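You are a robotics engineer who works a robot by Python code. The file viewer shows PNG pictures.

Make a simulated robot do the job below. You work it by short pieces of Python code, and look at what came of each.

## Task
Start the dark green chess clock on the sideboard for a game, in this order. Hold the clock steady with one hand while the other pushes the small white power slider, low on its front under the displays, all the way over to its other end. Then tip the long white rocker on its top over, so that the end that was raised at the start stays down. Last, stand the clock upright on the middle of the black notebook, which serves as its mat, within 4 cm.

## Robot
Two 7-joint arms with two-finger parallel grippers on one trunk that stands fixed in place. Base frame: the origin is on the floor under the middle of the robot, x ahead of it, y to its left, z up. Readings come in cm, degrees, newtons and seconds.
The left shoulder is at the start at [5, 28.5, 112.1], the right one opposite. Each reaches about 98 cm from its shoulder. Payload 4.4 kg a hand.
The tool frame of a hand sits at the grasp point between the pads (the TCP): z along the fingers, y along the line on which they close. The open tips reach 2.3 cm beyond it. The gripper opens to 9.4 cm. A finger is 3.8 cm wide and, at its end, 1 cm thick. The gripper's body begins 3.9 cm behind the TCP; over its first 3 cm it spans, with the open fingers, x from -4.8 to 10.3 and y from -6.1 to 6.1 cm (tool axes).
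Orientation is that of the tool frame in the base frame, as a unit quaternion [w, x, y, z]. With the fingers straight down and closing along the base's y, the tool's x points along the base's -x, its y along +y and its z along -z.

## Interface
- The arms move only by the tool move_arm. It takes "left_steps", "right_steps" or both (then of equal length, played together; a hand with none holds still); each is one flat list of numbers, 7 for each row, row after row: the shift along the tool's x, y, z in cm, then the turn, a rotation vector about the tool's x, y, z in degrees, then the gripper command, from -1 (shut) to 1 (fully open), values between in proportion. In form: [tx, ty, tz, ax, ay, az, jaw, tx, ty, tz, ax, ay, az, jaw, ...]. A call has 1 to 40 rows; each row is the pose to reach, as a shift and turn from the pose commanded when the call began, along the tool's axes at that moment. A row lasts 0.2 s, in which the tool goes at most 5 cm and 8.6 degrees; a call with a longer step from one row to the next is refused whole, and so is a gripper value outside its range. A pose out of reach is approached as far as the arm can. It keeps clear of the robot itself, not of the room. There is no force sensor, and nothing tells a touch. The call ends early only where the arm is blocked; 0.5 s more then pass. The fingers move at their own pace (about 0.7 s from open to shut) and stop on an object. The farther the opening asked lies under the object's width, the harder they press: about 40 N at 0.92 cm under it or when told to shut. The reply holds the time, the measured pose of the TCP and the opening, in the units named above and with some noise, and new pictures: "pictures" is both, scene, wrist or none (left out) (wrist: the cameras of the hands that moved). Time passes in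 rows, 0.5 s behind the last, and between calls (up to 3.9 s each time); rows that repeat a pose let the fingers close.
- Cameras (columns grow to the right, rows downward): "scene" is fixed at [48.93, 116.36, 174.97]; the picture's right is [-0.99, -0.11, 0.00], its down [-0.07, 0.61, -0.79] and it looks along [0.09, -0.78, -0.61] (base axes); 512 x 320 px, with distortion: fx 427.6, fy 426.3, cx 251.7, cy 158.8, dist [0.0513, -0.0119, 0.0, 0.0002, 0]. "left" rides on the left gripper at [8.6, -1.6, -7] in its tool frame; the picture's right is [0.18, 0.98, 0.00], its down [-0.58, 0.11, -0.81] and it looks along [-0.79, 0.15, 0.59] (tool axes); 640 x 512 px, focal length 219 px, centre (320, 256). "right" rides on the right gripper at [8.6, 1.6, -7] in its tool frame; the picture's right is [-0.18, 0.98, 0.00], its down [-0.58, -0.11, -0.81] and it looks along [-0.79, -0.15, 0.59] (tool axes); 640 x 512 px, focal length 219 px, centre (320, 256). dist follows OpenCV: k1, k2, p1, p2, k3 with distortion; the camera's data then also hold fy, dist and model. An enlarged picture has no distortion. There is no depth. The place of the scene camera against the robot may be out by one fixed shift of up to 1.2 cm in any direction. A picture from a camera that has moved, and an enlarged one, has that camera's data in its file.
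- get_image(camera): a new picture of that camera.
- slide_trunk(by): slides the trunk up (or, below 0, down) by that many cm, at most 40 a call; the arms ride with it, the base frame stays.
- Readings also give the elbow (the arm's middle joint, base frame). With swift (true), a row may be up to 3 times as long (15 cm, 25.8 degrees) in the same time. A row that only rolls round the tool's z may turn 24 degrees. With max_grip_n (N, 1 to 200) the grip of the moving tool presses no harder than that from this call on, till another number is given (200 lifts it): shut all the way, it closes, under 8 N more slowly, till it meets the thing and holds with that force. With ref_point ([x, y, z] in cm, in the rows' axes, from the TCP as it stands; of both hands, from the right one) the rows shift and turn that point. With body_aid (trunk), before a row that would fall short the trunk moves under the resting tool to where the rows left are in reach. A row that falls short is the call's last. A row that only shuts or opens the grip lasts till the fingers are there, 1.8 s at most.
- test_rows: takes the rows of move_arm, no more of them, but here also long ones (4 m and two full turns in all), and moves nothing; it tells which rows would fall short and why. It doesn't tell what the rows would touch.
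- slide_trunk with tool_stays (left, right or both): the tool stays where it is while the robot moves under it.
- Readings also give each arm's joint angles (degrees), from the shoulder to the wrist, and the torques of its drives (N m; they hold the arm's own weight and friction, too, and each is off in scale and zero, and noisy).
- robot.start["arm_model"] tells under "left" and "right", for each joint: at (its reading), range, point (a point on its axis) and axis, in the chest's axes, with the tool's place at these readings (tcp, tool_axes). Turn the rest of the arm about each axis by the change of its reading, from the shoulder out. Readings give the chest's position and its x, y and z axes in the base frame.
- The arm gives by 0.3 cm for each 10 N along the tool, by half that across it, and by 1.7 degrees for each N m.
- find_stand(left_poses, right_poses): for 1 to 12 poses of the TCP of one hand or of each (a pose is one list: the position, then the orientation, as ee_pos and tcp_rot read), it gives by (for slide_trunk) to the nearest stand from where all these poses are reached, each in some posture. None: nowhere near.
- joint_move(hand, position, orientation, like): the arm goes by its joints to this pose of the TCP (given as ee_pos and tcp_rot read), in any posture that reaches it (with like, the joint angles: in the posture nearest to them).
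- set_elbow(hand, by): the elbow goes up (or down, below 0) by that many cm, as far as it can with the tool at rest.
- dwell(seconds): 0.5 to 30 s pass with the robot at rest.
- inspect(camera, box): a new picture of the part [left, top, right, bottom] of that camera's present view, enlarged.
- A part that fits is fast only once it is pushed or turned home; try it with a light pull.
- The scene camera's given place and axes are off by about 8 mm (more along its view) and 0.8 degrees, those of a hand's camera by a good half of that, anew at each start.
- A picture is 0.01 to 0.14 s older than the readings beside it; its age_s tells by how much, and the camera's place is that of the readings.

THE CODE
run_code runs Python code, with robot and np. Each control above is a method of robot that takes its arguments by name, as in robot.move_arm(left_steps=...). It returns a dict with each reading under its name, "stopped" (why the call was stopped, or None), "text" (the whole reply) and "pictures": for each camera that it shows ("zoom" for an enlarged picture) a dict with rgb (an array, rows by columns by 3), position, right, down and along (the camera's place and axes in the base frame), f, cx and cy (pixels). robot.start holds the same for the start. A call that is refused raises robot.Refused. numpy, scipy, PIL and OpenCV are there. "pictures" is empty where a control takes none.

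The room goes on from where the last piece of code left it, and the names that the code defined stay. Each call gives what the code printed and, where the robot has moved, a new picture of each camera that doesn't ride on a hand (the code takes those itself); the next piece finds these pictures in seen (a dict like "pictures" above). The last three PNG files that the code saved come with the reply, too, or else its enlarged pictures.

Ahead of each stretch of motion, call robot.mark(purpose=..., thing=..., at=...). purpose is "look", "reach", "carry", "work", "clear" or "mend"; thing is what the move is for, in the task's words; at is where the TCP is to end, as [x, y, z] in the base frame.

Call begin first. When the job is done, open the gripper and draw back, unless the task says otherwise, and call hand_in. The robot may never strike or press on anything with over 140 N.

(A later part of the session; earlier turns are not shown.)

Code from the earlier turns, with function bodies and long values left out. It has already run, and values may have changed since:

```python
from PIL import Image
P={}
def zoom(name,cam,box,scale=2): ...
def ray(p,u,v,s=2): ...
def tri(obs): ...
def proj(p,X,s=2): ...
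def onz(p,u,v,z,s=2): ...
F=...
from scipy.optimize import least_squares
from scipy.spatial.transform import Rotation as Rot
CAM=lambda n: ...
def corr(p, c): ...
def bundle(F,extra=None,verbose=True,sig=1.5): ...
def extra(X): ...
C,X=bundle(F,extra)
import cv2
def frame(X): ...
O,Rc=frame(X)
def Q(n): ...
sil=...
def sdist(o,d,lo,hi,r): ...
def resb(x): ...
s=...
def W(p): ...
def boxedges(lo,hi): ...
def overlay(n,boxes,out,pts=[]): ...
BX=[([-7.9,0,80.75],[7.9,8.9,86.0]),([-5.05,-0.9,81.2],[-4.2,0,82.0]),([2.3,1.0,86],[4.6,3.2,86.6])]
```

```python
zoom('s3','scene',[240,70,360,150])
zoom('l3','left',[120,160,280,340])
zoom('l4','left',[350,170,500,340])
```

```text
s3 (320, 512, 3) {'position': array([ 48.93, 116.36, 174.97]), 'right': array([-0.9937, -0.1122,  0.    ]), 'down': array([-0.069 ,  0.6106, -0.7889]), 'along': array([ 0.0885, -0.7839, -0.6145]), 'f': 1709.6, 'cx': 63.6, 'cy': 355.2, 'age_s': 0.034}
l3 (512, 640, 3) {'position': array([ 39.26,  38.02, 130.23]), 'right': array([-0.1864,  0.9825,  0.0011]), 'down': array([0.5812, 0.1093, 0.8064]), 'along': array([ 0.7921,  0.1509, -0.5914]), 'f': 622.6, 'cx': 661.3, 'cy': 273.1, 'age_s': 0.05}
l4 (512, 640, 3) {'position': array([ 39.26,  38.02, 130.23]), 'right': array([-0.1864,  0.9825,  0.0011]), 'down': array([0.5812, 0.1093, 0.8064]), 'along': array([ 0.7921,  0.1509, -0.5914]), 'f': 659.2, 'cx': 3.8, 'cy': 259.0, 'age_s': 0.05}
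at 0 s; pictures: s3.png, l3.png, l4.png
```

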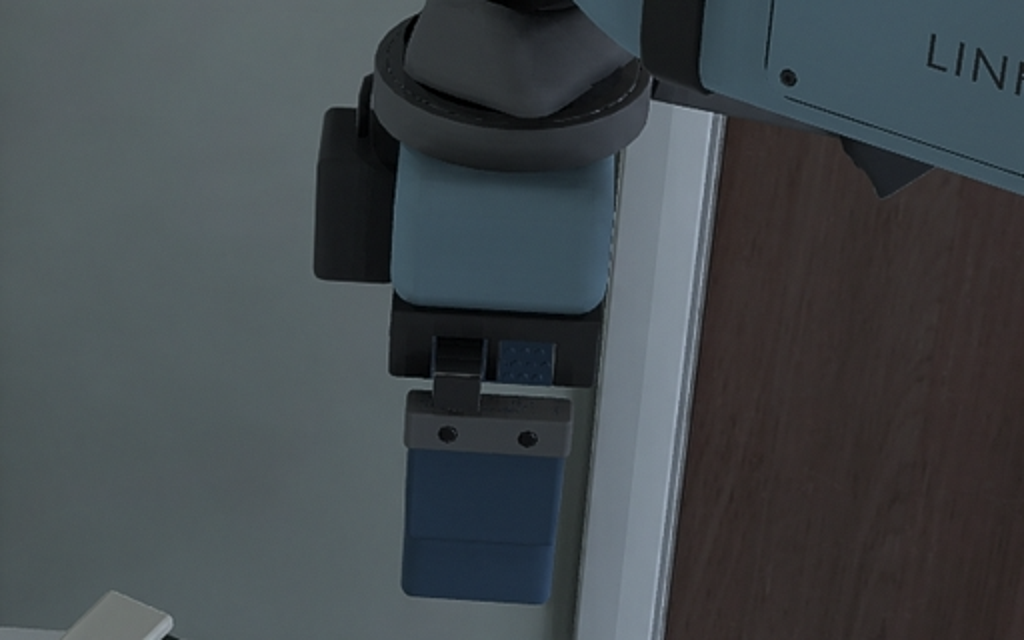

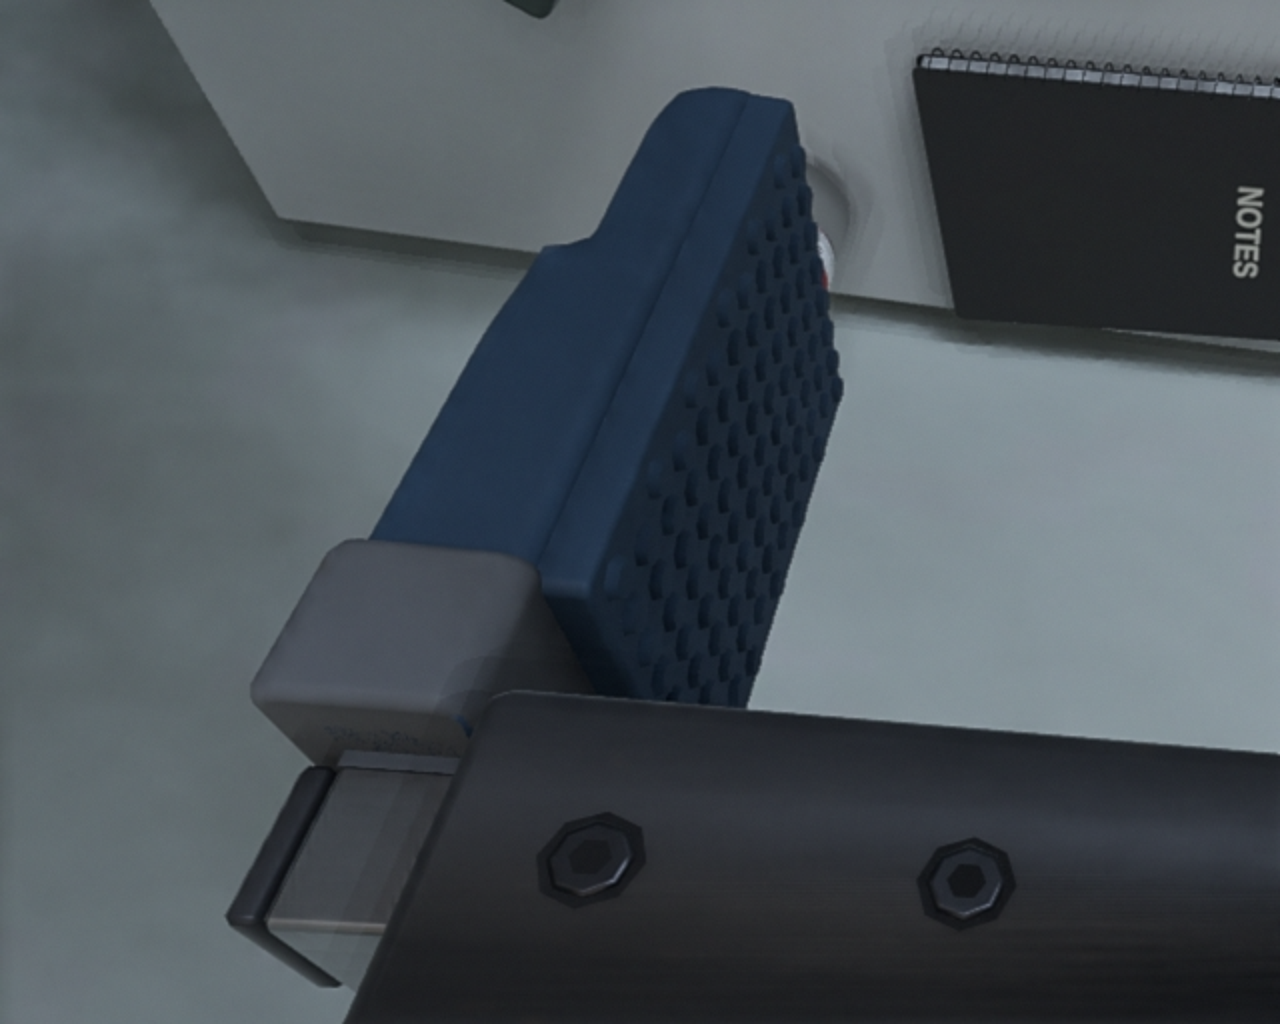

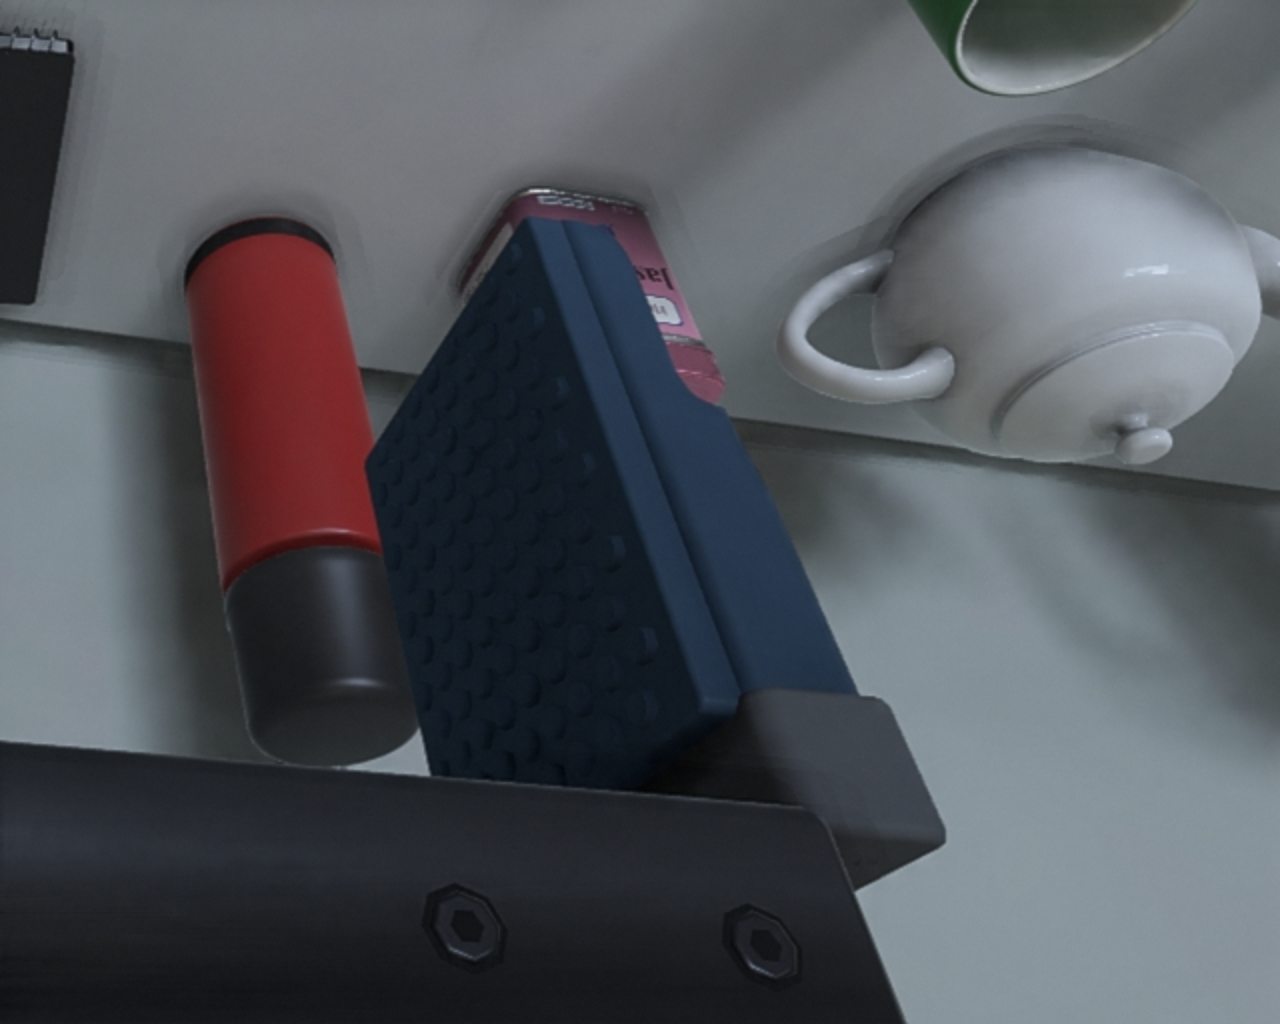

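```python
zoom('s4','scene',[220,0,476,160])
zoom('r3','right',[135,180,295,340])
zoom('r4','right',[385,155,545,315])
```

```text
s4 (320, 512, 3) {'position': array([ 48.93, 116.36, 174.97]), 'right': array([-0.9937, -0.1122,  0.    ]), 'down': array([-0.069 ,  0.6106, -0.7889]), 'along': array([ 0.0885, -0.7839, -0.6145]), 'f': 858.2, 'cx': 65.5, 'cy': 317.5, 'age_s': 0.034}
r3 (512, 640, 3) {'position': array([ 41.46,  -8.95, 123.93]), 'right': array([ 0.1833,  0.983 , -0.0017]), 'down': array([ 0.5817, -0.1072,  0.8064]), 'along': array([ 0.7925, -0.1489, -0.5914]), 'f': 700.4, 'cx': 656.0, 'cy': 243.2, 'age_s': 0.032}
r4 (512, 640, 3) {'position': array([ 41.46,  -8.95, 123.93]), 'right': array([ 0.1833,  0.983 , -0.0017]), 'down': array([ 0.5817, -0.1072,  0.8064]), 'along': array([ 0.7925, -0.1489, -0.5914]), 'f': 700.4, 'cx': -144.0, 'cy': 323.2, 'age_s': 0.032}
at 0 s; pictures: s4.png, r3.png, r4.png
```

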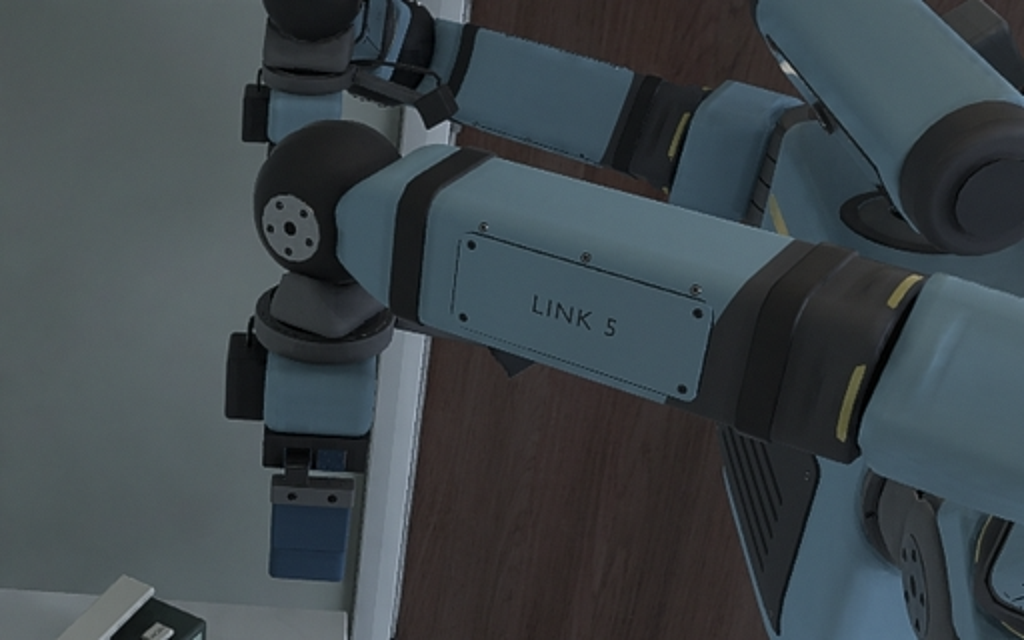

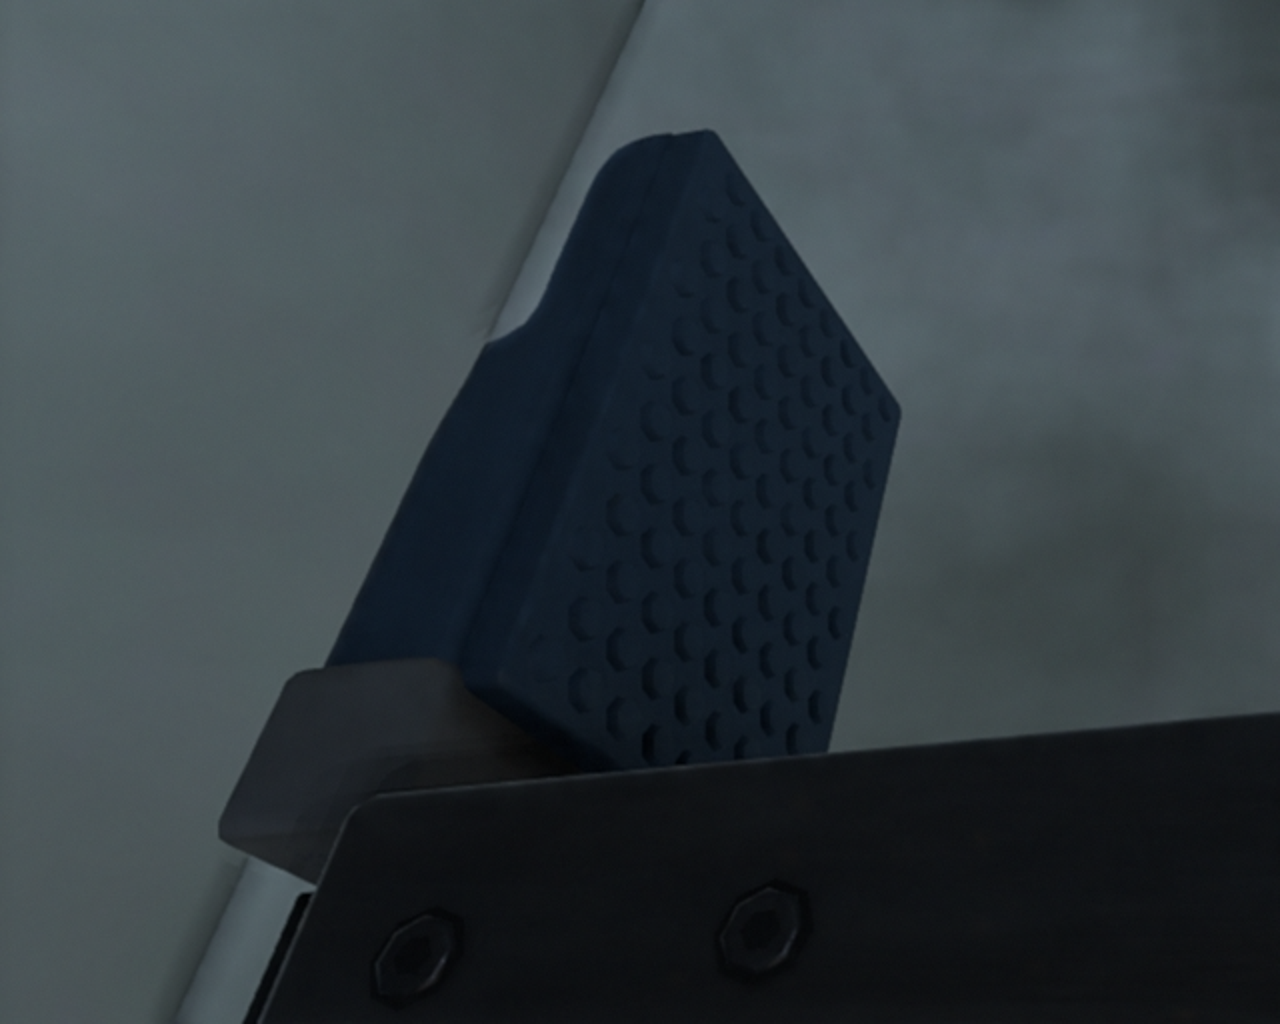

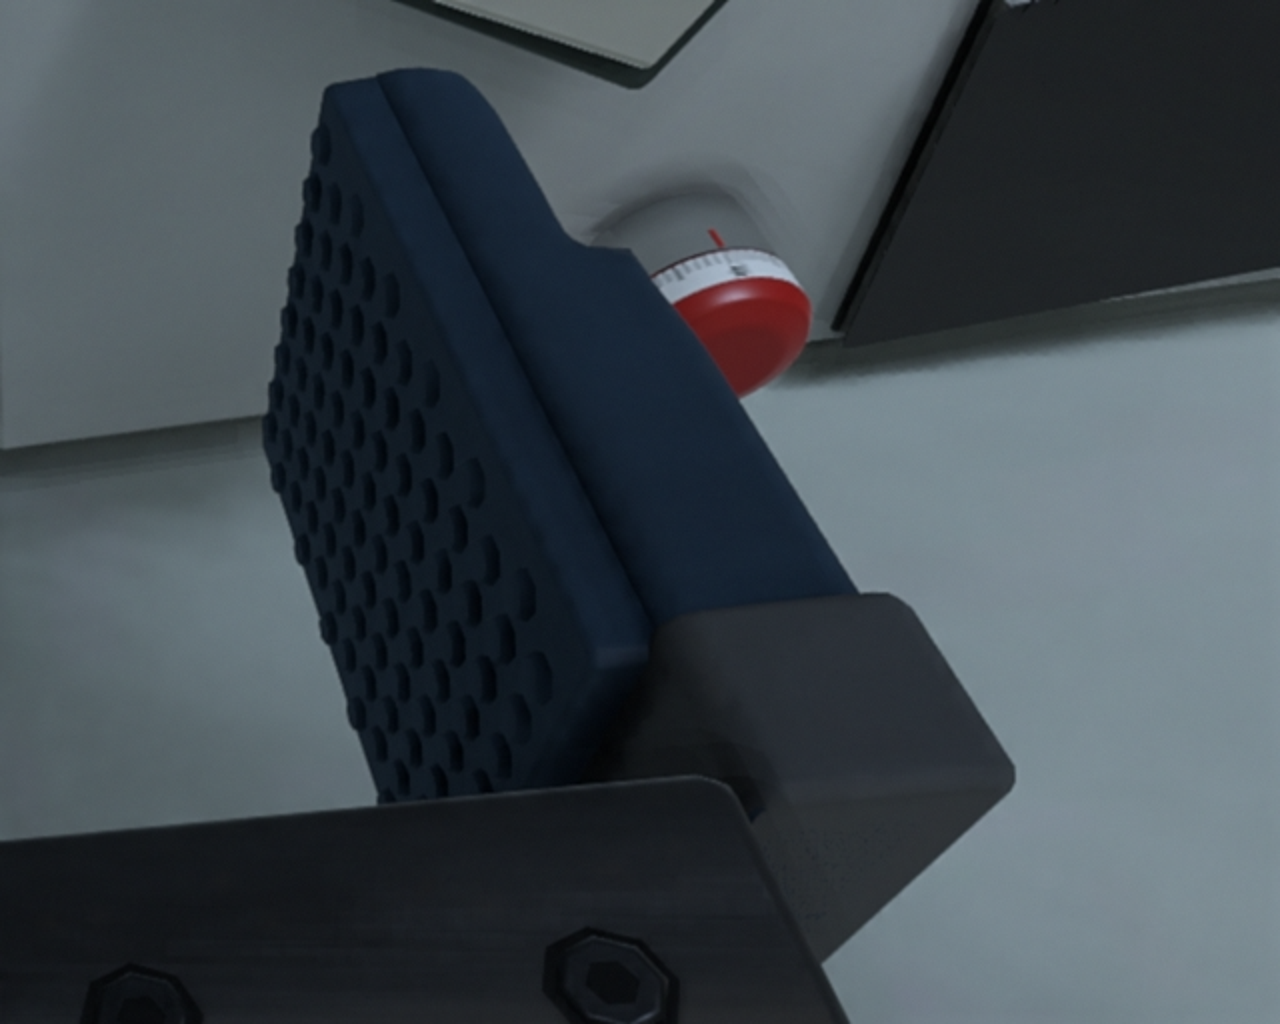

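```python
def q2R(q): return Rot.from_quat([q[1],q[2],q[3],q[0]]).as_matrix()
st=robot.start
T0={h:(np.array(st[h+'_ee_pos']),q2R(st[h+'_tcp_rot'])) for h in ['left','right']}
def totool(q,T):
    p,R=T;q=dict(q);q['position']=R.T@(q['position']-p)
    for k in ['right','down','along']:q[k]=R.T@q[k]
    return q
def ony(q,uv,y):
    o,d=ray(q,*uv);return o+d*(y-o[1])/d[1]
pad={'l3':(-4.7,[(793,100),(844,392),(590,592)]),'l4':(4.7,[(527,218),(364,463),(703,710)]),
     'r3':(-4.7,[(714,129),(903,411),(500,693)]),'r4':(4.7,[(326,85),(263,443),(597,660)])}
for n,(y,uvs) in pad.items():
    T=T0['left' if n[0]=='l' else 'right']
    for nm,q in [('raw',P[n]),('cor',Q(n))]:
        qt=totool(q,T)
        print(n,nm,np.round(qt['position'],2),[np.round(ony(qt,uv,y),2).tolist() for uv in uvs])
# finger tip of the left hand in scene
q=totool(Q('s3'),T0['left'])
for uv,y in [((402,593),5.5),((549,601),5.5),((407,450),6.0),((565,458),6.0),((405,420),6.1),((571,428),6.1)]:
    print(uv,np.round(ony(q,uv,y),2))
```

```text
l3 raw [ 8.66 -1.71 -7.2 ] [[2.22, -4.7, 1.35], [-1.13, -4.7, 1.35], [2.15, -4.7, -3.24]]
l3 cor [ 8.86 -1.71 -7.12] [[2.34, -4.7, 1.56], [-1.11, -4.7, 1.6], [2.27, -4.7, -3.1]]
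l4 raw [ 8.66 -1.71 -7.2 ] [[1.31, 4.7, 2.52], [-2.54, 4.7, 2.57], [1.37, 4.7, -2.75]]
l4 cor [ 8.86 -1.71 -7.12] [[1.6, 4.7, 2.54], [-2.2, 4.7, 2.57], [1.64, 4.7, -2.69]]
r3 raw [ 8.58  1.82 -7.12] [[1.79, -4.7, 2.44], [-2.11, -4.7, 2.46], [1.74, -4.7, -2.95]]
r3 cor [ 8.36  1.77 -7.37] [[1.69, -4.7, 2.1], [-2.11, -4.7, 2.08], [1.67, -4.7, -3.24]]
r4 raw [ 8.58  1.82 -7.12] [[2.88, 4.7, 1.05], [-0.33, 4.7, 1.0], [2.98, 4.7, -3.53]]
r4 cor [ 8.36  1.77 -7.37] [[2.5, 4.7, 0.99], [-0.87, 4.7, 1.01], [2.58, 4.7, -3.68]]
(402, 593) [-2.04  5.5   2.08]
(549, 601) [1.75 5.5  2.03]
(407, 450) [-2.12  6.   -2.72]
(565, 458) [ 1.8   6.   -2.77]
(405, 420) [-2.21  6.1  -3.67]
(571, 428) [ 1.87  6.1  -3.73]
at 0 s; pictures: none, as the robot has not moved
```

```python
np.set_printoptions(suppress=True,precision=3,linewidth=160)
for i in range(4):
    r=robot.get_image(camera='right')
    print([ (k,r[k]) for k in r if k not in('pictures','text')][:14], r['pictures']['right']['position'],r['pictures']['right']['right'])
print(r['text'])
zoom('l5','left',[120,150,490,400])
zoom('r5','right',[135,145,535,400])
```

```text
[('stopped', None), ('taken', '')] [ 41.46  -8.95 123.93] [ 0.183  0.983 -0.002]
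[('stopped', None), ('taken', '')] [ 41.46  -8.95 123.93] [ 0.183  0.983 -0.002]
[('stopped', None), ('taken', '')] [ 41.46  -8.95 123.93] [ 0.183  0.983 -0.002]
[('stopped', None), ('taken', '')] [ 41.46  -8.95 123.93] [ 0.183  0.983 -0.002]
taken
l5 (512, 640, 3) {'position': array([ 39.26,  38.02, 130.23]), 'right': array([-0.186,  0.983,  0.001]), 'down': array([0.581, 0.109, 0.806]), 'along': array([ 0.792,  0.151, -0.591]), 'f': 378.6, 'cx': 345.9, 'cy': 223.1, 'age_s': 0.05}
r5 (512, 640, 3) {'position': array([ 41.46,  -8.95, 123.93]), 'right': array([ 0.183,  0.983, -0.002]), 'down': array([ 0.582, -0.107,  0.806]), 'along': array([ 0.792, -0.149, -0.591]), 'f': 350.2, 'cx': 296.0, 'cy': 229.6, 'age_s': 0.032}
at 0 s; pictures: l5.png, r5.png
```

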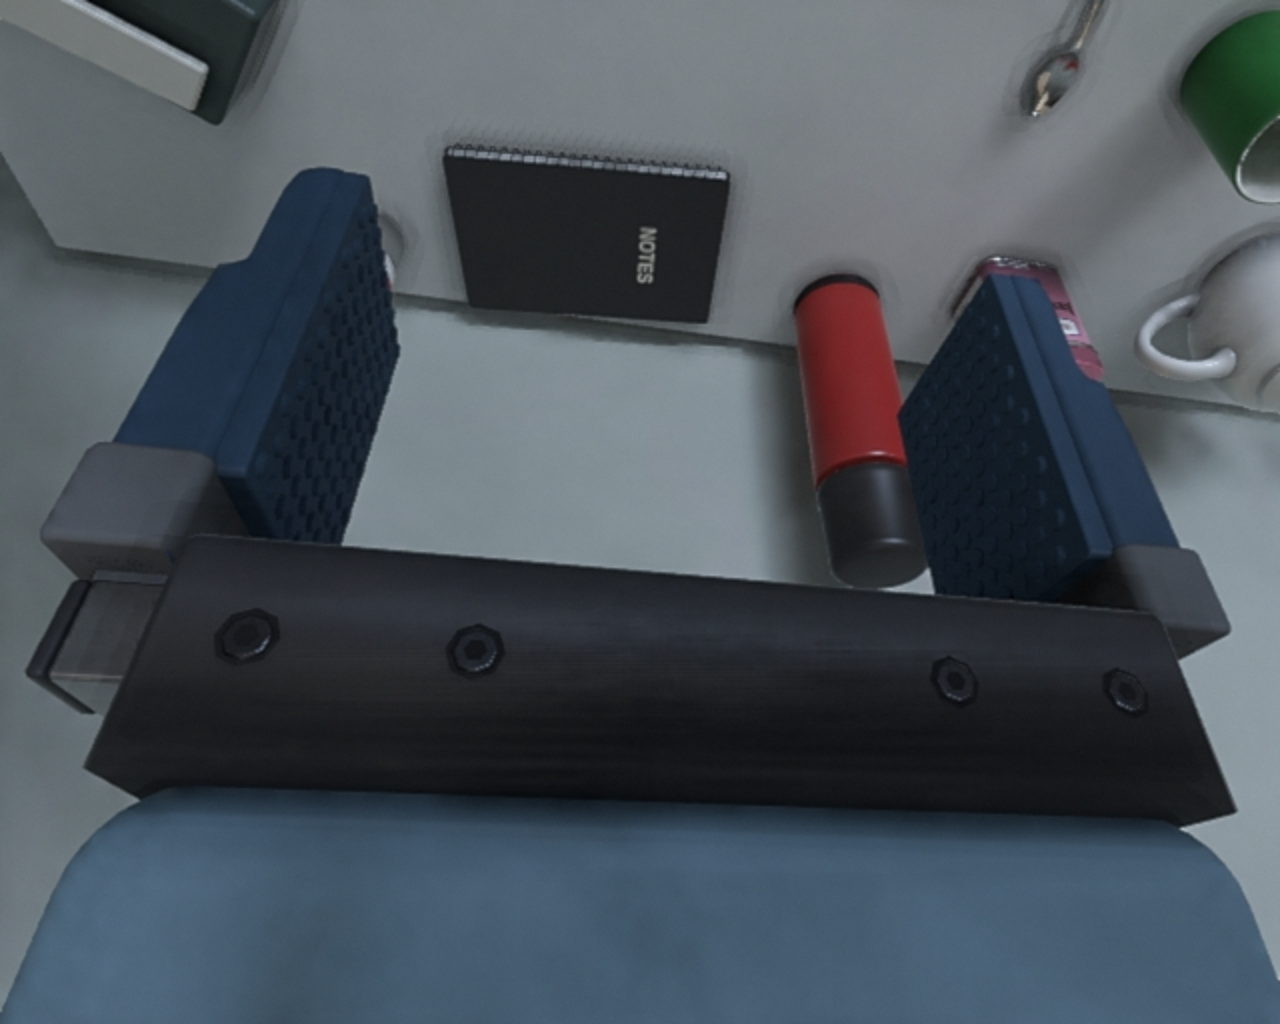

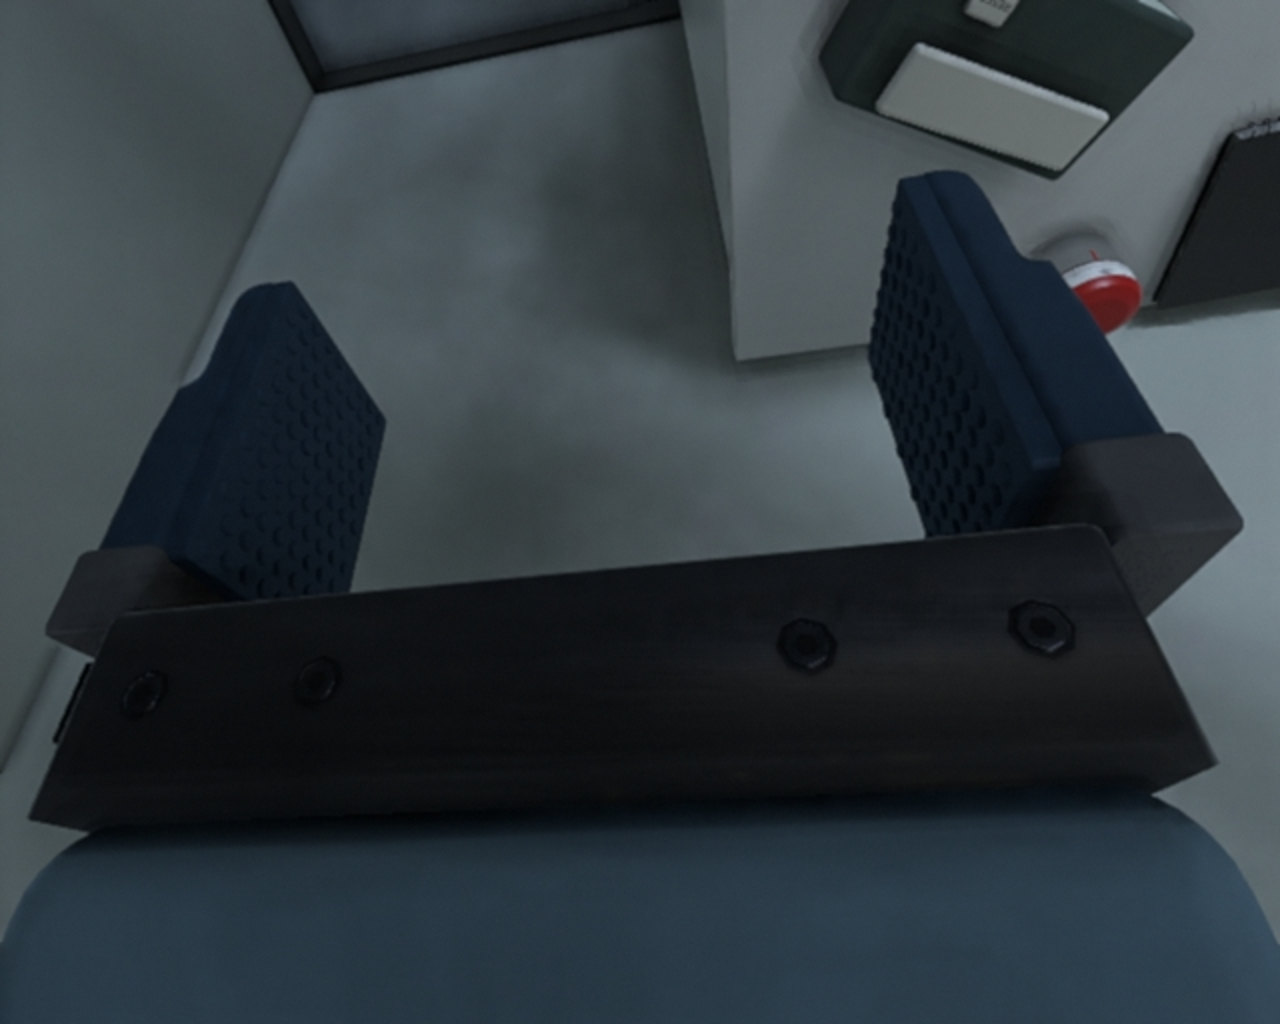

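```python
TP={n:T0['left' if n[0]=='l' else 'right'] for n in P if n[0] in 'lr'}
G=[ # (picture, uv, feature, sign y)
('l5',(247,636),'s1',-1),('l5',(476,650),'s2',-1),('l5',(954,680),'s2',1),('l5',(1126,691),'s1',1),('l5',(84,767),'rc',-1),('l5',(1237,811),'rc',1),
('r5',(143,694),'s1',-1),('r5',(317,679),'s2',-1),('r5',(807,645),'s2',1),('r5',(1042,627),'s1',1),('r5',(28,818),'rc',-1),('r5',(1218,762),'rc',1),
('l3',(793,100),'tn',-1),('l3',(844,392),'tf',-1),('l3',(590,592),'bn',-1),('l4',(527,218),'tn',1),('l4',(364,463),'tf',1),('l4',(703,710),'bn',1),
('r3',(714,129),'tn',-1),('r3',(903,411),'tf',-1),('r3',(500,693),'bn',-1),('r4',(326,85),'tn',1),('r4',(263,443),'tf',1),('r4',(597,660),'bn',1)]
g0={'s1':[2.5,4.2,-4.6],'s2':[2.5,2.3,-4.6],'rc':[2.5,5,-6],'tn':[1.85,4.75,2.2],'tf':[-1.85,4.75,2.2],'bn':[1.85,4.75,-2.9]}
gk=list(g0)
def bundle2(F,extra,verbose=True,sig=1.5):
    keys=list(F);ng=3*len(gk)
    x0=np.r_[np.zeros(18),np.concatenate([g0[k] for k in gk]),np.concatenate([tri(F[k])[0] for k in keys])]
    names=sorted({n for k in keys for n in F[k]}|{g[0] for g in G})
    pri=np.r_[[.7,.7,.9,.5,.5,.5],[.3,.3,.3,.35,.35,.35]*2]
    def res(x,show=False):
        C=x[:18].reshape(3,6);g=dict(zip(gk,x[18:18+ng].reshape(-1,3)));X=dict(zip(keys,x[18+ng:].reshape(-1,3)))
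        Q={n:corr(P[n],C[CAM(n)]) for n in names}
        r=[x[:18]/pri]
        for k in keys:
            for n,uv in F[k].items():
                s=sig*(3 if k.startswith(('rock','slider','reset')) else 1)*P[n].get('w',1)
                r.append((proj(Q[n],X[k])-uv)/s)
        for n,uv,k,sg in G:
            p,R=TP[n];e=proj(Q[n],p+R@(g[k]*[1,sg,1]))-uv
            r.append(e/(1.5 if k in('s1','s2','rc') else 4))
            if show:print(n,k,sg,np.round(e,1))
        r.append([(g['tn'][0]+g['tf'][0])/0.05,(g['tn'][1]-4.75)/0.05,(g['tf'][1]-4.75)/0.05,(g['bn'][1]-4.75)/0.05,(g['tn'][2]-g['tf'][2])/0.03,(g['tn'][2]-2.2)/0.15,(g['s1'][0]-g['s2'][0])/0.01,(g['s1'][2]-g['s2'][2])/0.01,(g['tn'][0]-g['bn'][0])/0.05])
        r.append(extra(X))
        return np.concatenate(r)
    s=least_squares(res,x0,loss='soft_l1',f_scale=2)
    x=s.x;C=x[:18].reshape(3,6);g=dict(zip(gk,x[18:18+ng].reshape(-1,3)));X=dict(zip(keys,x[18+ng:].reshape(-1,3)))
    sd=np.sqrt(np.diag(np.linalg.inv(s.jac.T@s.jac)))
    if verbose:
        res(x,True);print(np.round(C,2),s.cost);print(g)
        for i,k in enumerate(keys):
            print(f'{k:10s}',np.round(X[k],2),np.round(sd[18+ng+3*i:21+ng+3*i],2),{n:np.round(proj(corr(P[n],C[CAM(n)]),X[k])-uv).astype(int).tolist() for n,uv in F[k].items()})
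    return C,X,g
C,X,g=bundle2(F,extra)
for n in ['l5','r5']: print(totool(Q(n),TP[n])['position'],[totool(Q(n),TP[n])[k] for k in ['right','down','along']])
```

```text
l5 s1 -1 [ 0.1 -1.2]
l5 s2 -1 [-0.1 -0.6]
l5 s2 1 [0.7 0.6]
l5 s1 1 [0.2 1.1]
l5 rc -1 [ 0.4 -0.1]
l5 rc 1 [-0.4  0.1]
r5 s1 -1 [0.6 0.2]
r5 s2 -1 [0.4 1.9]
r5 s2 1 [-0.6 -1. ]
r5 s1 1 [ 0.2 -0.4]
r5 rc -1 [-0.3 -0.3]
r5 rc 1 [0.5 0.3]
l3 tn -1 [0.  0.2]
l3 tf -1 [-1.2  1.1]
l3 bn -1 [-3.5  2.6]
l4 tn 1 [-0.4 -1.9]
l4 tf 1 [-0.  -0.6]
l4 bn 1 [0.7 0.6]
r3 tn -1 [-1.7  1.3]
r3 tf -1 [-0.1 -0.2]
r3 bn -1 [ 0.4 -8.8]
r4 tn 1 [-1.2  0. ]
r4 tf 1 [-0.9 -0.2]
r4 bn 1 [-2.2  2.8]
[[-0.3   1.26 -0.88 -0.8  -0.05  0.17]
 [ 0.2  -0.1  -0.23  0.03  0.44  0.12]
 [-0.3   0.12  0.31  0.08 -0.03  0.65]] 25.917533059059046
{'s1': array([ 2.628,  3.919, -4.883]), 's2': array([ 2.628,  2.148, -4.88 ]), 'rc': array([ 2.579,  4.676, -5.896]), 'tn': array([1.849, 4.756, 2.175]), 'tf': array([-1.848,  4.749,  2.175]), 'bn': array([ 1.859,  4.757, -2.95 ])}
A_ot       [62.71 17.51 84.82] [0.14 0.05 0.17] {'s1': [0, 0], 'l1': [0, 0], 'r1': [0, 0]}
A_ob       [62.71 17.51 82.72] [0.15 0.06 0.18] {'s1': [0, 0], 'l1': [0, 0]}
A_it       [59.62 12.08 84.8 ] [0.14 0.05 0.17] {'s1': [1, 1], 'l1': [0, -2], 'r1': [1, 2]}
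A_ib       [59.65 12.12 82.74] [0.14 0.05 0.17] {'s1': [-1, 1], 'l1': [0, 2], 'r1': [-1, -2]}
B_it       [59.05 11.04 84.8 ] [0.13 0.05 0.17] {'s1': [1, 0], 'l1': [0, -1], 'r1': [0, 1]}
B_ib       [59.05 11.08 82.73] [0.14 0.05 0.17] {'s1': [-1, -1], 'l1': [0, 2], 'r1': [0, -2]}
B_ot       [55.97  5.66 84.82] [0.13 0.04 0.17] {'s1': [0, 0], 'l1': [1, 0], 'r1': [0, 0]}
B_ob       [55.97  5.69 82.69] [0.13 0.05 0.17] {'s1': [0, -1], 'l1': [0, 1], 'r1': [0, -1]}
rock_hi_f  [60.21  3.64 87.45] [0.14 0.07 0.19] {'s1': [-1, 1], 'l1': [-1, -2], 'r1': [1, 2]}
rock_hi_b  [62.95  2.06 87.53] [0.14 0.08 0.2 ] {'s1': [-1, 0], 'l1': [0, -2], 'r1': [0, 1]}
rock_lo_f  [66.59 14.9  86.27] [0.16 0.08 0.2 ] {'s1': [-1, 2], 'l1': [-3, 2], 'r1': [1, -1]}
rock_lo_b  [69.33 13.39 86.28] [0.16 0.08 0.2 ] {'s1': [0, 2], 'l1': [-2, 2], 'r1': [0, -1]}
slider     [61.18 15.94 81.05] [0.16 0.08 0.2 ] {'s1': [1, 1], 'l1': [0, 1], 'r1': [0, 0]}
reset      [59.44  7.5  85.97] [0.14 0.07 0.19] {'s1': [1, 1], 'l1': [0, -1], 'r1': [0, 2]}
nb_nr      [73.15 26.95 81.2 ] [0.18 0.07 0.2 ] {'s2': [0, 0], 'l2': [0, -1], 'r2': [1, 1]}
nb_fr      [87.93 28.24 81.22] [0.22 0.08 0.21] {'s2': [0, -1], 'l2': [1, -1], 'r2': [0, 1]}
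nb_nl      [71.22 47.74 81.22] [0.18 0.1  0.21] {'s2': [-1, 0], 'l2': [0, 0]}
nb_fl      [86.07 49.11 81.21] [0.24 0.11 0.21] {'l2': [-1, 1], 'r2': [0, 0]}
N_top      [76.65 42.95 81.21] [0.2  0.09 0.2 ] {'s2': [-1, 0], 'l2': [-1, 0], 'r2': [1, 0]}
N_bot      [76.71 41.83 81.25] [0.2  0.09 0.2 ] {'s2': [1, 1], 'l2': [1, 0], 'r2': [-1, 0]}
[ 8.931 -1.556 -7.26 ] [array([ 0.191,  0.982, -0.005]), array([-0.582,  0.109, -0.806]), array([-0.79 ,  0.157,  0.592])]
[ 8.319  1.475 -7.03 ] [array([-0.19 ,  0.982, -0.005]), array([-0.581, -0.117, -0.806]), array([-0.792, -0.15 ,  0.592])]
at 0 s; pictures: none, as the robot has not moved
```

```python
O,Rc=frame(X);print(O,np.degrees(np.arctan2(Rc[1,1],Rc[0,1])))
for k in X: print(k,np.round(Rc.T@(X[k]-O),2))
for r0 in [0.3,0.5]:
    s=least_squares(lambda x:resb(np.r_[x,r0]),[-7.9,0,80.3,7.9,8.8,85.5],loss='soft_l1',f_scale=0.05,diff_step=1e-4)
    print(r0,np.round(s.x,2),s.cost,np.round(np.abs(s.fun).max(),2))
def onw(n,uv,w=0):
    o,d=ray(Q(n),*uv);o=Rc.T@(o-O);d=Rc.T@d;return o+d*(w-o[1])/d[1]
for n,uv in [('l1',(945,545)),('l1',(868,500)),('l1',(848,480)),('l1',(790,448)),('s1',(534,496)),('s1',(566,470)),('s1',(575,458)),('s1',(599,438)),('l1',(604,318)),('l1',(460,228))]:
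    print(n,uv,onw(n,uv))
print('timer base near',onz(Q('s2'),437,193,80.2),'timer top',tri({'s2':(432,80),'r2':(185,790)})[0])
print('flask base near',onz(Q('l5'),838,275,80.2),onz(Q('l5'),795,303,80.2),onz(Q('l5'),879,296,80.2))
print('table back corner',onz(Q('l5'),56,245,80.2),onz(Q('r5'),737,360,80.2))
nbc=(X['nb_nr']+X['nb_fr']+X['nb_nl']+X['nb_fl'])/4;d=X['nb_nl']+X['nb_fl']-X['nb_nr']-X['nb_fr'];print(nbc,np.degrees(np.arctan2(d[1],d[0])))
print(robot.test_rows.__doc__, robot.move_arm.__doc__)
```

```text
[59.342 11.592  0.   ] -29.654090420372516
A_ot [-6.81  0.   84.82]
A_ob [-6.81 -0.   82.72]
A_it [-0.56 -0.   84.8 ]
A_ib [-0.61  0.   82.74]
B_it [ 0.63  0.02 84.8 ]
B_ib [ 0.59  0.   82.73]
B_ot [ 6.82  0.01 84.82]
B_ob [ 6.8  -0.01 82.69]
rock_hi_f [ 6.48  4.68 87.45]
rock_hi_b [ 6.5   7.85 87.53]
rock_lo_f [-6.46  4.66 86.27]
rock_lo_b [-6.5   7.79 86.28]
slider [-4.69 -0.55 81.05]
reset [ 3.51  2.11 85.97]
nb_nr [-20.18   4.4   81.2 ]
nb_fr [-28.61  16.6   81.22]
nb_nl [-37.29  -7.56  81.22]
nb_fl [-45.83   4.67  81.21]
N_top [-35.82  -0.48  81.21]
N_bot [-34.87   0.14  81.25]
0.3 [-7.91  0.07 80.27  7.94  8.95 85.42] 0.029747596493857838 0.13
0.5 [-7.95  0.03 80.2   8.    9.01 85.48] 0.031396085437745906 0.14
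l1 (945, 545) [-5.159 -0.    81.946]
l1 (868, 500) [-3.496 -0.    82.188]
l1 (848, 480) [-2.97   0.    81.943]
l1 (790, 448) [-1.807  0.    82.191]
s1 (534, 496) [-5.161  0.    82.07 ]
s1 (566, 470) [-3.516  0.    81.936]
s1 (575, 458) [-3.048  0.    82.089]
s1 (599, 438) [-1.793  0.    82.008]
l1 (604, 318) [ 2.029  0.    81.989]
l1 (460, 228) [ 4.613  0.    82.2  ]
timer base near [82.004 23.082 80.2  ] timer top [80.753 19.325 88.19 ]
flask base near [79.257 59.095 80.2  ] [83.03  56.436 80.2  ] [80.864 63.476 80.2  ]
table back corner [88.054 -4.658 80.2  ] [87.988 -4.962 80.2  ]
[79.593 38.012 81.213] 95.1898119403124
None None
at 0 s; pictures: none, as the robot has not moved
```

```python
from scipy.interpolate import CubicSpline, PchipInterpolator
R0=np.diag([-1.,1,-1])
def Ryaw(deg): return Rot.from_euler('z',deg,degrees=True).as_matrix()@R0
cmd={'left':[np.array([47.91,39.72,123.03]),R0.copy(),1.0],'right':[np.array([50.0,-10.72,116.85]),R0.copy(),1.0]}
def rows(h,poses):
    p0,Rr,_=cmd[h];out=[]
    for p,R,j in poses:
        out+=list(Rr.T@(p-p0))+list(np.degrees(Rot.from_matrix(Rr.T@R).as_rotvec()))+[float(np.clip(j,-1,1))]
    return [float(x) for x in out]
def yaw_of(R): 
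    M=R@R0;return np.degrees(np.arctan2(M[1,0],M[0,0]))
def ease(t): return t*t*(3-2*t)
def bez(pts,t):
    pts=[np.array(p,float) for p in pts]
    while len(pts)>1: pts=[a+(b-a)*t for a,b in zip(pts[:-1],pts[1:])]
    return pts[0]
def path(start,ctrl,R1,j1,n,rot=(0,1),jaw=(0,1),e=ease):
    p0,Ra,j0=start;rv=Rot.from_matrix(Ra.T@R1).as_rotvec();out=[]
    ts=np.linspace(0,1,201);B=np.array([bez([p0]+list(ctrl),t) for t in ts]);L=np.r_[0,np.cumsum(np.linalg.norm(np.diff(B,axis=0),axis=1))]
    for i in range(1,n+1):
        t=i/n;s=e(t)
        p=np.array([np.interp(s*L[-1],L,B[:,k]) for k in range(3)]) if L[-1]>1e-9 else p0.copy()
        a=ease(np.clip((t-rot[0])/(rot[1]-rot[0]),0,1));b=np.clip((t-jaw[0])/(jaw[1]-jaw[0]),0,1)
        out.append((p,Ra@Rot.from_rotvec(rv*a).as_matrix(),j0+(j1-j0)*b))
    return out
def check(h,poses):
    prev=cmd[h];m=0;a=0
    for q in poses:
        m=max(m,np.linalg.norm(q[0]-prev[0]));a=max(a,np.degrees(Rot.from_matrix(prev[1].T@q[1]).magnitude()));prev=q
    return round(m,2),round(a,2)
last={}
def go(left=None,right=None,**kw):
    global last
    a={}
    if left:a['left_steps']=rows('left',left)
    if right:a['right_steps']=rows('right',right)
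    r=robot.move_arm(**a,**kw);last=r
    for h,ps in [('left',left),('right',right)]:
        if ps:cmd[h]=list(ps[-1])
    print('stopped:',r['stopped'],'t',r.get('clock'))
    for h in ['left','right']:
        if h+'_ee_pos' in r:
            p=np.array(r[h+'_ee_pos']);R=q2R(r[h+'_tcp_rot'])
            print(h,p,'err',np.round(p-cmd[h][0],2),'roterr',np.round(np.degrees(Rot.from_matrix(R@cmd[h][1].T).as_rotvec()),2),'clk',np.round(Rc.T@(p-O),2),'w',r[h+'_grip_width'],'\n   q',r[h+'_joint angles'],'tau',r[h+'_joint torques'],'elbow',r[h+'_elbow'])
    print('chest',r.get('chest position'))
    return r
def test(left=None,right=None):
    a={}
    if left:a['left_steps']=rows('left',left)
    if right:a['right_steps']=rows('right',right)
    print(robot.test_rows(**a)['text'])
yc=np.degrees(np.arctan2(Rc[1,1],Rc[0,1]))
RR=Ryaw(yc+90);RL=Ryaw(yc)
pr=path(cmd['right'],[W([5.4,4.5,101]),W([5.4,4.5,89.6])],RR,1,15,rot=(0,0.9))
pl=path(cmd['left'],[W([-10,-6,100]),W([-8.5,-3.5,89.5])],RL,-1,15,rot=(0,0.9),jaw=(0.3,0.7))
print(check('right',pr),check('left',pl))
test(pl,pr)
pr2=pr+[(W([5.4,4.5,84.6]),RR,1)]*3
pl2=pl+[(W([-8.5,-3.5,89.5]),RL,-1),(W([-6.8,-2.15,82.85]),RL,-1),(W([-3.5,-2.15,82.85]),RL,-1)]
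test(pl2,pr2)
```

```text
(np.float64(3.39), np.float64(6.68)) (np.float64(4.07), np.float64(3.28))
left hand would fall short: row 13, 14, 15 (row 13: joint 1, 2 at its end (1 is at the shoulder); short by 0.4 cm and 0.0 degrees; another posture of the arm reaches the last pose; with body_aid the robot looks for a place from which the rows are in reach)
left hand would fall short: row 13, 14, 15, 16, 17, 18 (row 13: joint 1, 2 at its end (1 is at the shoulder); short by 0.4 cm and 0.0 degrees; another posture of the arm reaches the last pose; with body_aid the robot looks for a place from which the rows are in reach)
at 0 s; pictures: scene
```

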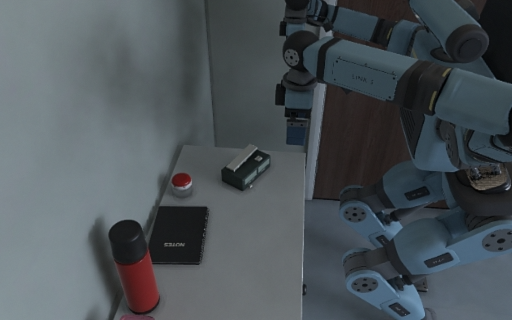

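```python
AM=robot.start['arm_model'];CH=np.array([0,0,112.08])
def fk(h,q,ch=None):
    m=AM[h];T=np.eye(4);pts=[]
    for i in range(7):
        a=np.array(m['axis'][i]);a/=np.linalg.norm(a);p=np.array(m['point'][i])
        pts.append(T[:3,:3]@p+T[:3,3])
        R=Rot.from_rotvec(a*np.radians(q[i]-m['at'][i])).as_matrix()
        M=np.eye(4);M[:3,:3]=R;M[:3,3]=p-R@p;T=T@M
    c=CH if ch is None else ch
    return T[:3,:3]@m['tcp']+T[:3,3]+c,T[:3,:3]@np.array(m['tool_axes']).T,np.array(pts)+c
def ik(h,p,R,q0,ez=None,wreg=1e-3,ch=None):
    rg=np.array(AM[h]['range'])
    def f(q):
        pp,Rr,pts=fk(h,q,ch)
        r=np.r_[pp-p,20*Rot.from_matrix(R.T@Rr).as_rotvec(),wreg*(q-q0)]
        if ez is not None:r=np.r_[r,0.3*(pts[3][2]-ez)]
        return r
    s=least_squares(f,np.clip(q0,rg[:,0]+1e-3,rg[:,1]-1e-3),bounds=(rg[:,0],rg[:,1]))
    return s.x,np.linalg.norm(s.fun[:6]),fk(h,s.x,ch)[2][3]
q0=np.array(AM['left']['at'])
print('null space at the start')
q=q0.copy()
for ez in range(138,104,-3):
    q,e,el=ik('left',cmd['left'][0],R0,q,ez);print(ez,np.round(q),round(e,2),np.round(el))
print('at hover')
for seed in [np.array([60,40,-50,80,60,-90,30.]),np.array([80,40,-70,80,-100,90,-150.]),np.array([80,30,70,80,80,-90,30.]),np.array([80,30,70,80,-100,90,-150.])]:
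  for ez in [100,110,120]:
    q,e,el=ik('left',pl[-1][0],RL,seed,ez);print(ez,np.round(q),round(e,2),np.round(el))
```

```text
null space at the start
138 [-15. 129.  32. 107. 129. -90.  33.] 0.0 [ 14.  60. 138.]
135 [-20. 125.  41. 107. 126. -94.  37.] 0.0 [ 15.  62. 135.]
132 [-27. 121.  51. 107. 122. -99.  40.] 0.0 [ 17.  64. 132.]
129 [ -36.  118.   62.  107.  119. -103.   43.] 0.0 [ 18.  65. 129.]
126 [ -46.  116.   75.  107.  116. -108.   45.] 0.0 [ 20.  65. 126.]
123 [ -57.  116.   89.  107.  113. -113.   48.] 0.0 [ 22.  65. 123.]
120 [ -64.  116.   97.  107.  112. -115.   49.] 0.22 [ 23.  65. 121.]
117 [ -66.  115.  100.  108.  111. -115.   49.] 0.59 [ 23.  66. 120.]
114 [ -66.  115.  100.  108.  111. -115.   49.] 0.62 [ 23.  66. 120.]
111 [ -66.  115.  100.  108.  111. -115.   49.] 0.66 [ 23.  66. 120.]
108 [ -66.  115.  100.  108.  111. -115.   49.] 0.71 [ 23.  66. 120.]
105 [ -66.  115.  100.  108.  111. -115.   49.] 0.78 [ 23.  66. 120.]
at hover
100 [ 68.  38. -70.  99.  74. -99.  27.] 0.0 [ 37.  53. 100.]
110 [ 87.  40. -94.  99.  86. -84.  30.] 0.0 [ 38.  54. 110.]
120 [ 105.   36. -119.   99.   99.  -69.   29.] 0.0 [ 39.  52. 120.]
100 [  68.   38.  -70.   99. -106.   99. -153.] 0.0 [ 37.  53. 100.]
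110 [  87.   40.  -94.   99.  -93.   84. -150.] 0.0 [ 38.  54. 110.]
120 [ 105.   36. -119.   99.  -81.   69. -151.] 0.0 [ 39.  52. 120.]
100 [ 68.  38. -70.  99.  74. -99.  27.] 0.0 [ 37.  53. 100.]
110 [ 87.  40. -94.  99.  86. -84.  30.] 0.0 [ 38.  54. 110.]
120 [ 105.   36. -119.   99.   99.  -69.   29.] 0.0 [ 39.  52. 120.]
100 [  68.   38.  -70.   99. -106.   99. -153.] 0.0 [ 37.  53. 100.]
110 [  87.   40.  -94.   99.  -93.   84. -150.] 0.0 [ 38.  54. 110.]
120 [ 105.   36. -119.   99.  -81.   69. -151.] 0.0 [ 39.  52. 120.]
at 0 s; pictures: none, as the robot has not moved
```

```python
tgt=W([-12,-5.5,97]);print(tgt)
for ez in [108,114,120,126]:
    q1,e,el=ik('left',tgt,RL,np.array([87,40,-94,99,86,-84,30.]),ez)
    print('ez',ez,np.round(q1),e)
    a=cmd['left'][0];d=(tgt-a)/np.linalg.norm(tgt-a)
    for t in np.linspace(0,1,9):
        p,R,pts=fk('left',q0+(q1-q0)*t)
        print('   ',np.round(p),'dev',round(np.linalg.norm(np.cross(p-a,d)),1),'toolz',np.round(R[:,2],2),'elbow',np.round(pts[3]))
q=np.array([95,40,-104,99,86,-84,30.])
for nm,p,R in [('slider',W([-3.8,-2.15,82.85]),RL),('grasp',W([0,4.5,84.3]),Ryaw(yc-90)),('grasp+',W([0,4.5,84.3]),Ryaw(yc+90)),('nb',np.array([79.6,38,85.3]),Ryaw(95.2-180)),('nb up',np.array([79.6,38,95.3]),Ryaw(95.2-180))]:
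    for ez in [105,115]:
        qq,e,el=ik('left',p,R,q,ez);print(nm,ez,np.round(qq),round(e,2),np.round(el))
q=np.array(AM['right']['at'])
for ez in [105,115]:
    qq,e,el=ik('right',W([5.4,4.5,84.6]),RR,q,ez);print('right',ez,np.round(qq),round(e,2),np.round(el))
```

```text
[60.5   24.741 97.   ]
ez 108 [ 82.  44. -78. 100.  85. -98.  26.] 5.5875955441326204e-05
    [ 48.  40. 123.] dev 0.0 toolz [ 0.  0. -1.] elbow [ 13.  60. 139.]
    [ 46.  50. 121.] dev 9.9 toolz [ 0.06 -0.07 -1.  ] elbow [  8.  65. 133.]
    [ 44.  57. 116.] dev 18.3 toolz [ 0.08 -0.16 -0.98] elbow [  5.  68. 126.]
    [ 45.  59. 109.] dev 23.8 toolz [ 0.07 -0.25 -0.96] elbow [  5.  70. 118.]
    [ 47.  57. 103.] dev 25.2 toolz [ 0.04 -0.33 -0.94] elbow [  8.  70. 111.]
    [51. 51. 98.] dev 22.4 toolz [-0.02 -0.35 -0.94] elbow [ 14.  69. 105.]
    [55. 43. 96.] dev 16.3 toolz [-0.06 -0.31 -0.95] elbow [ 22.  66. 103.]
    [59. 33. 96.] dev 8.3 toolz [-0.07 -0.19 -0.98] elbow [ 29.  62. 104.]
    [60. 25. 97.] dev 0.0 toolz [ 0. -0. -1.] elbow [ 36.  56. 108.]
ez 114 [ 94.  45. -93. 100.  92. -89.  26.] 2.8583404275217673e-05
    [ 48.  40. 123.] dev 0.0 toolz [ 0.  0. -1.] elbow [ 13.  60. 139.]
    [ 46.  50. 121.] dev 10.2 toolz [ 0.07 -0.09 -0.99] elbow [  7.  65. 133.]
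    [ 44.  57. 116.] dev 18.7 toolz [ 0.1  -0.2  -0.97] elbow [  4.  68. 126.]
    [ 45.  59. 109.] dev 23.8 toolz [ 0.1  -0.31 -0.95] elbow [  4.  70. 118.]
    [ 48.  56. 102.] dev 24.5 toolz [ 0.06 -0.39 -0.92] elbow [  8.  70. 111.]
    [52. 49. 98.] dev 20.7 toolz [-0.   -0.42 -0.91] elbow [ 15.  69. 107.]
    [56. 40. 96.] dev 14.1 toolz [-0.06 -0.37 -0.93] elbow [ 23.  66. 106.]
    [59. 32. 96.] dev 6.6 toolz [-0.07 -0.22 -0.97] elbow [ 30.  62. 108.]
    [60. 25. 97.] dev 0.0 toolz [ 0.  0. -1.] elbow [ 36.  57. 114.]
ez 120 [ 105.   43. -109.  100.  100.  -80.   25.] 6.740371175589143e-05
    [ 48.  40. 123.] dev 0.0 toolz [ 0.  0. -1.] elbow [ 13.  60. 139.]
    [ 46.  51. 121.] dev 10.6 toolz [ 0.08 -0.11 -0.99] elbow [  7.  65. 133.]
    [ 44.  57. 115.] dev 19.2 toolz [ 0.12 -0.25 -0.96] elbow [  3.  68. 125.]
    [ 45.  58. 108.] dev 23.8 toolz [ 0.12 -0.38 -0.92] elbow [  4.  70. 117.]
    [ 49.  54. 101.] dev 23.3 toolz [ 0.08 -0.47 -0.88] elbow [  9.  70. 111.]
    [53. 46. 97.] dev 18.3 toolz [ 0.   -0.5  -0.87] elbow [ 16.  69. 107.]
    [57. 37. 96.] dev 11.2 toolz [-0.07 -0.43 -0.9 ] elbow [ 24.  66. 108.]
    [59. 29. 96.] dev 4.5 toolz [-0.08 -0.26 -0.96] elbow [ 31.  61. 112.]
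    [60. 25. 97.] dev 0.0 toolz [ 0.  0. -1.] elbow [ 36.  56. 120.]
ez 126 [ 116.   39. -124.  100.  108.  -70.   23.] 0.00013544226618297832
    [ 48.  40. 123.] dev 0.0 toolz [ 0.  0. -1.] elbow [ 13.  60. 139.]
    [ 46.  51. 120.] dev 11.1 toolz [ 0.08 -0.14 -0.99] elbow [  6.  65. 133.]
    [ 44.  57. 114.] dev 19.7 toolz [ 0.14 -0.31 -0.94] elbow [  3.  69. 124.]
    [ 46.  57. 106.] dev 23.4 toolz [ 0.14 -0.46 -0.87] elbow [  5.  70. 116.]
    [ 50.  51. 100.] dev 21.4 toolz [ 0.08 -0.57 -0.82] elbow [ 10.  70. 110.]
    [54. 41. 97.] dev 15.0 toolz [-0.01 -0.58 -0.81] elbow [ 18.  68. 107.]
    [57. 32. 95.] dev 7.6 toolz [-0.09 -0.49 -0.87] elbow [ 27.  65. 110.]
    [59. 26. 95.] dev 2.7 toolz [-0.1  -0.29 -0.95] elbow [ 33.  60. 116.]
    [60. 25. 97.] dev 0.0 toolz [ 0.  0. -1.] elbow [ 36.  54. 126.]
slider 105 [ 79.  34. -93.  97.  80. -82.  34.] 0.0 [ 40.  51. 105.]
slider 115 [  96.   31. -116.   97.   92.  -66.   35.] 0.0 [ 42.  48. 115.]
grasp 105 [ 80.  24. -91.  87.  81. -84. -57.] 0.0 [ 43.  44. 105.]
grasp 115 [  95.   21. -114.   87.   97.  -68.  -56.] 0.0 [ 45.  42. 115.]
grasp+ 105 [ 80.  24. -91.  87.  81. -84. 123.] 0.0 [ 43.  44. 105.]
grasp+ 115 [  95.   21. -114.   87.   97.  -68.  124.] 0.0 [ 45.  42. 115.]
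nb 105 [ 78.  31. -82.  50.  81. -85. -66.] 0.0 [ 41.  49. 105.]
nb 115 [  96.   28. -126.   50.  117.  -69.  -69.] 0.0 [ 43.  47. 115.]
nb up 105 [  78.   30.  -62.   53.   68. -100.  -67.] 0.0 [ 41.  48. 105.]
nb up 115 [  95.   32. -103.   53.  100.  -84.  -65.] 0.0 [ 41.  49. 115.]
right 105 [  80.    8.  -93.   79.  -99.   84. -169.] 0.0 [ 46. -32. 105.]
right 115 [  95.    5. -113.   79.  -80.   69. -169.] 0.0 [ 47. -30. 115.]
at 0 s; pictures: none, as the robot has not moved
```

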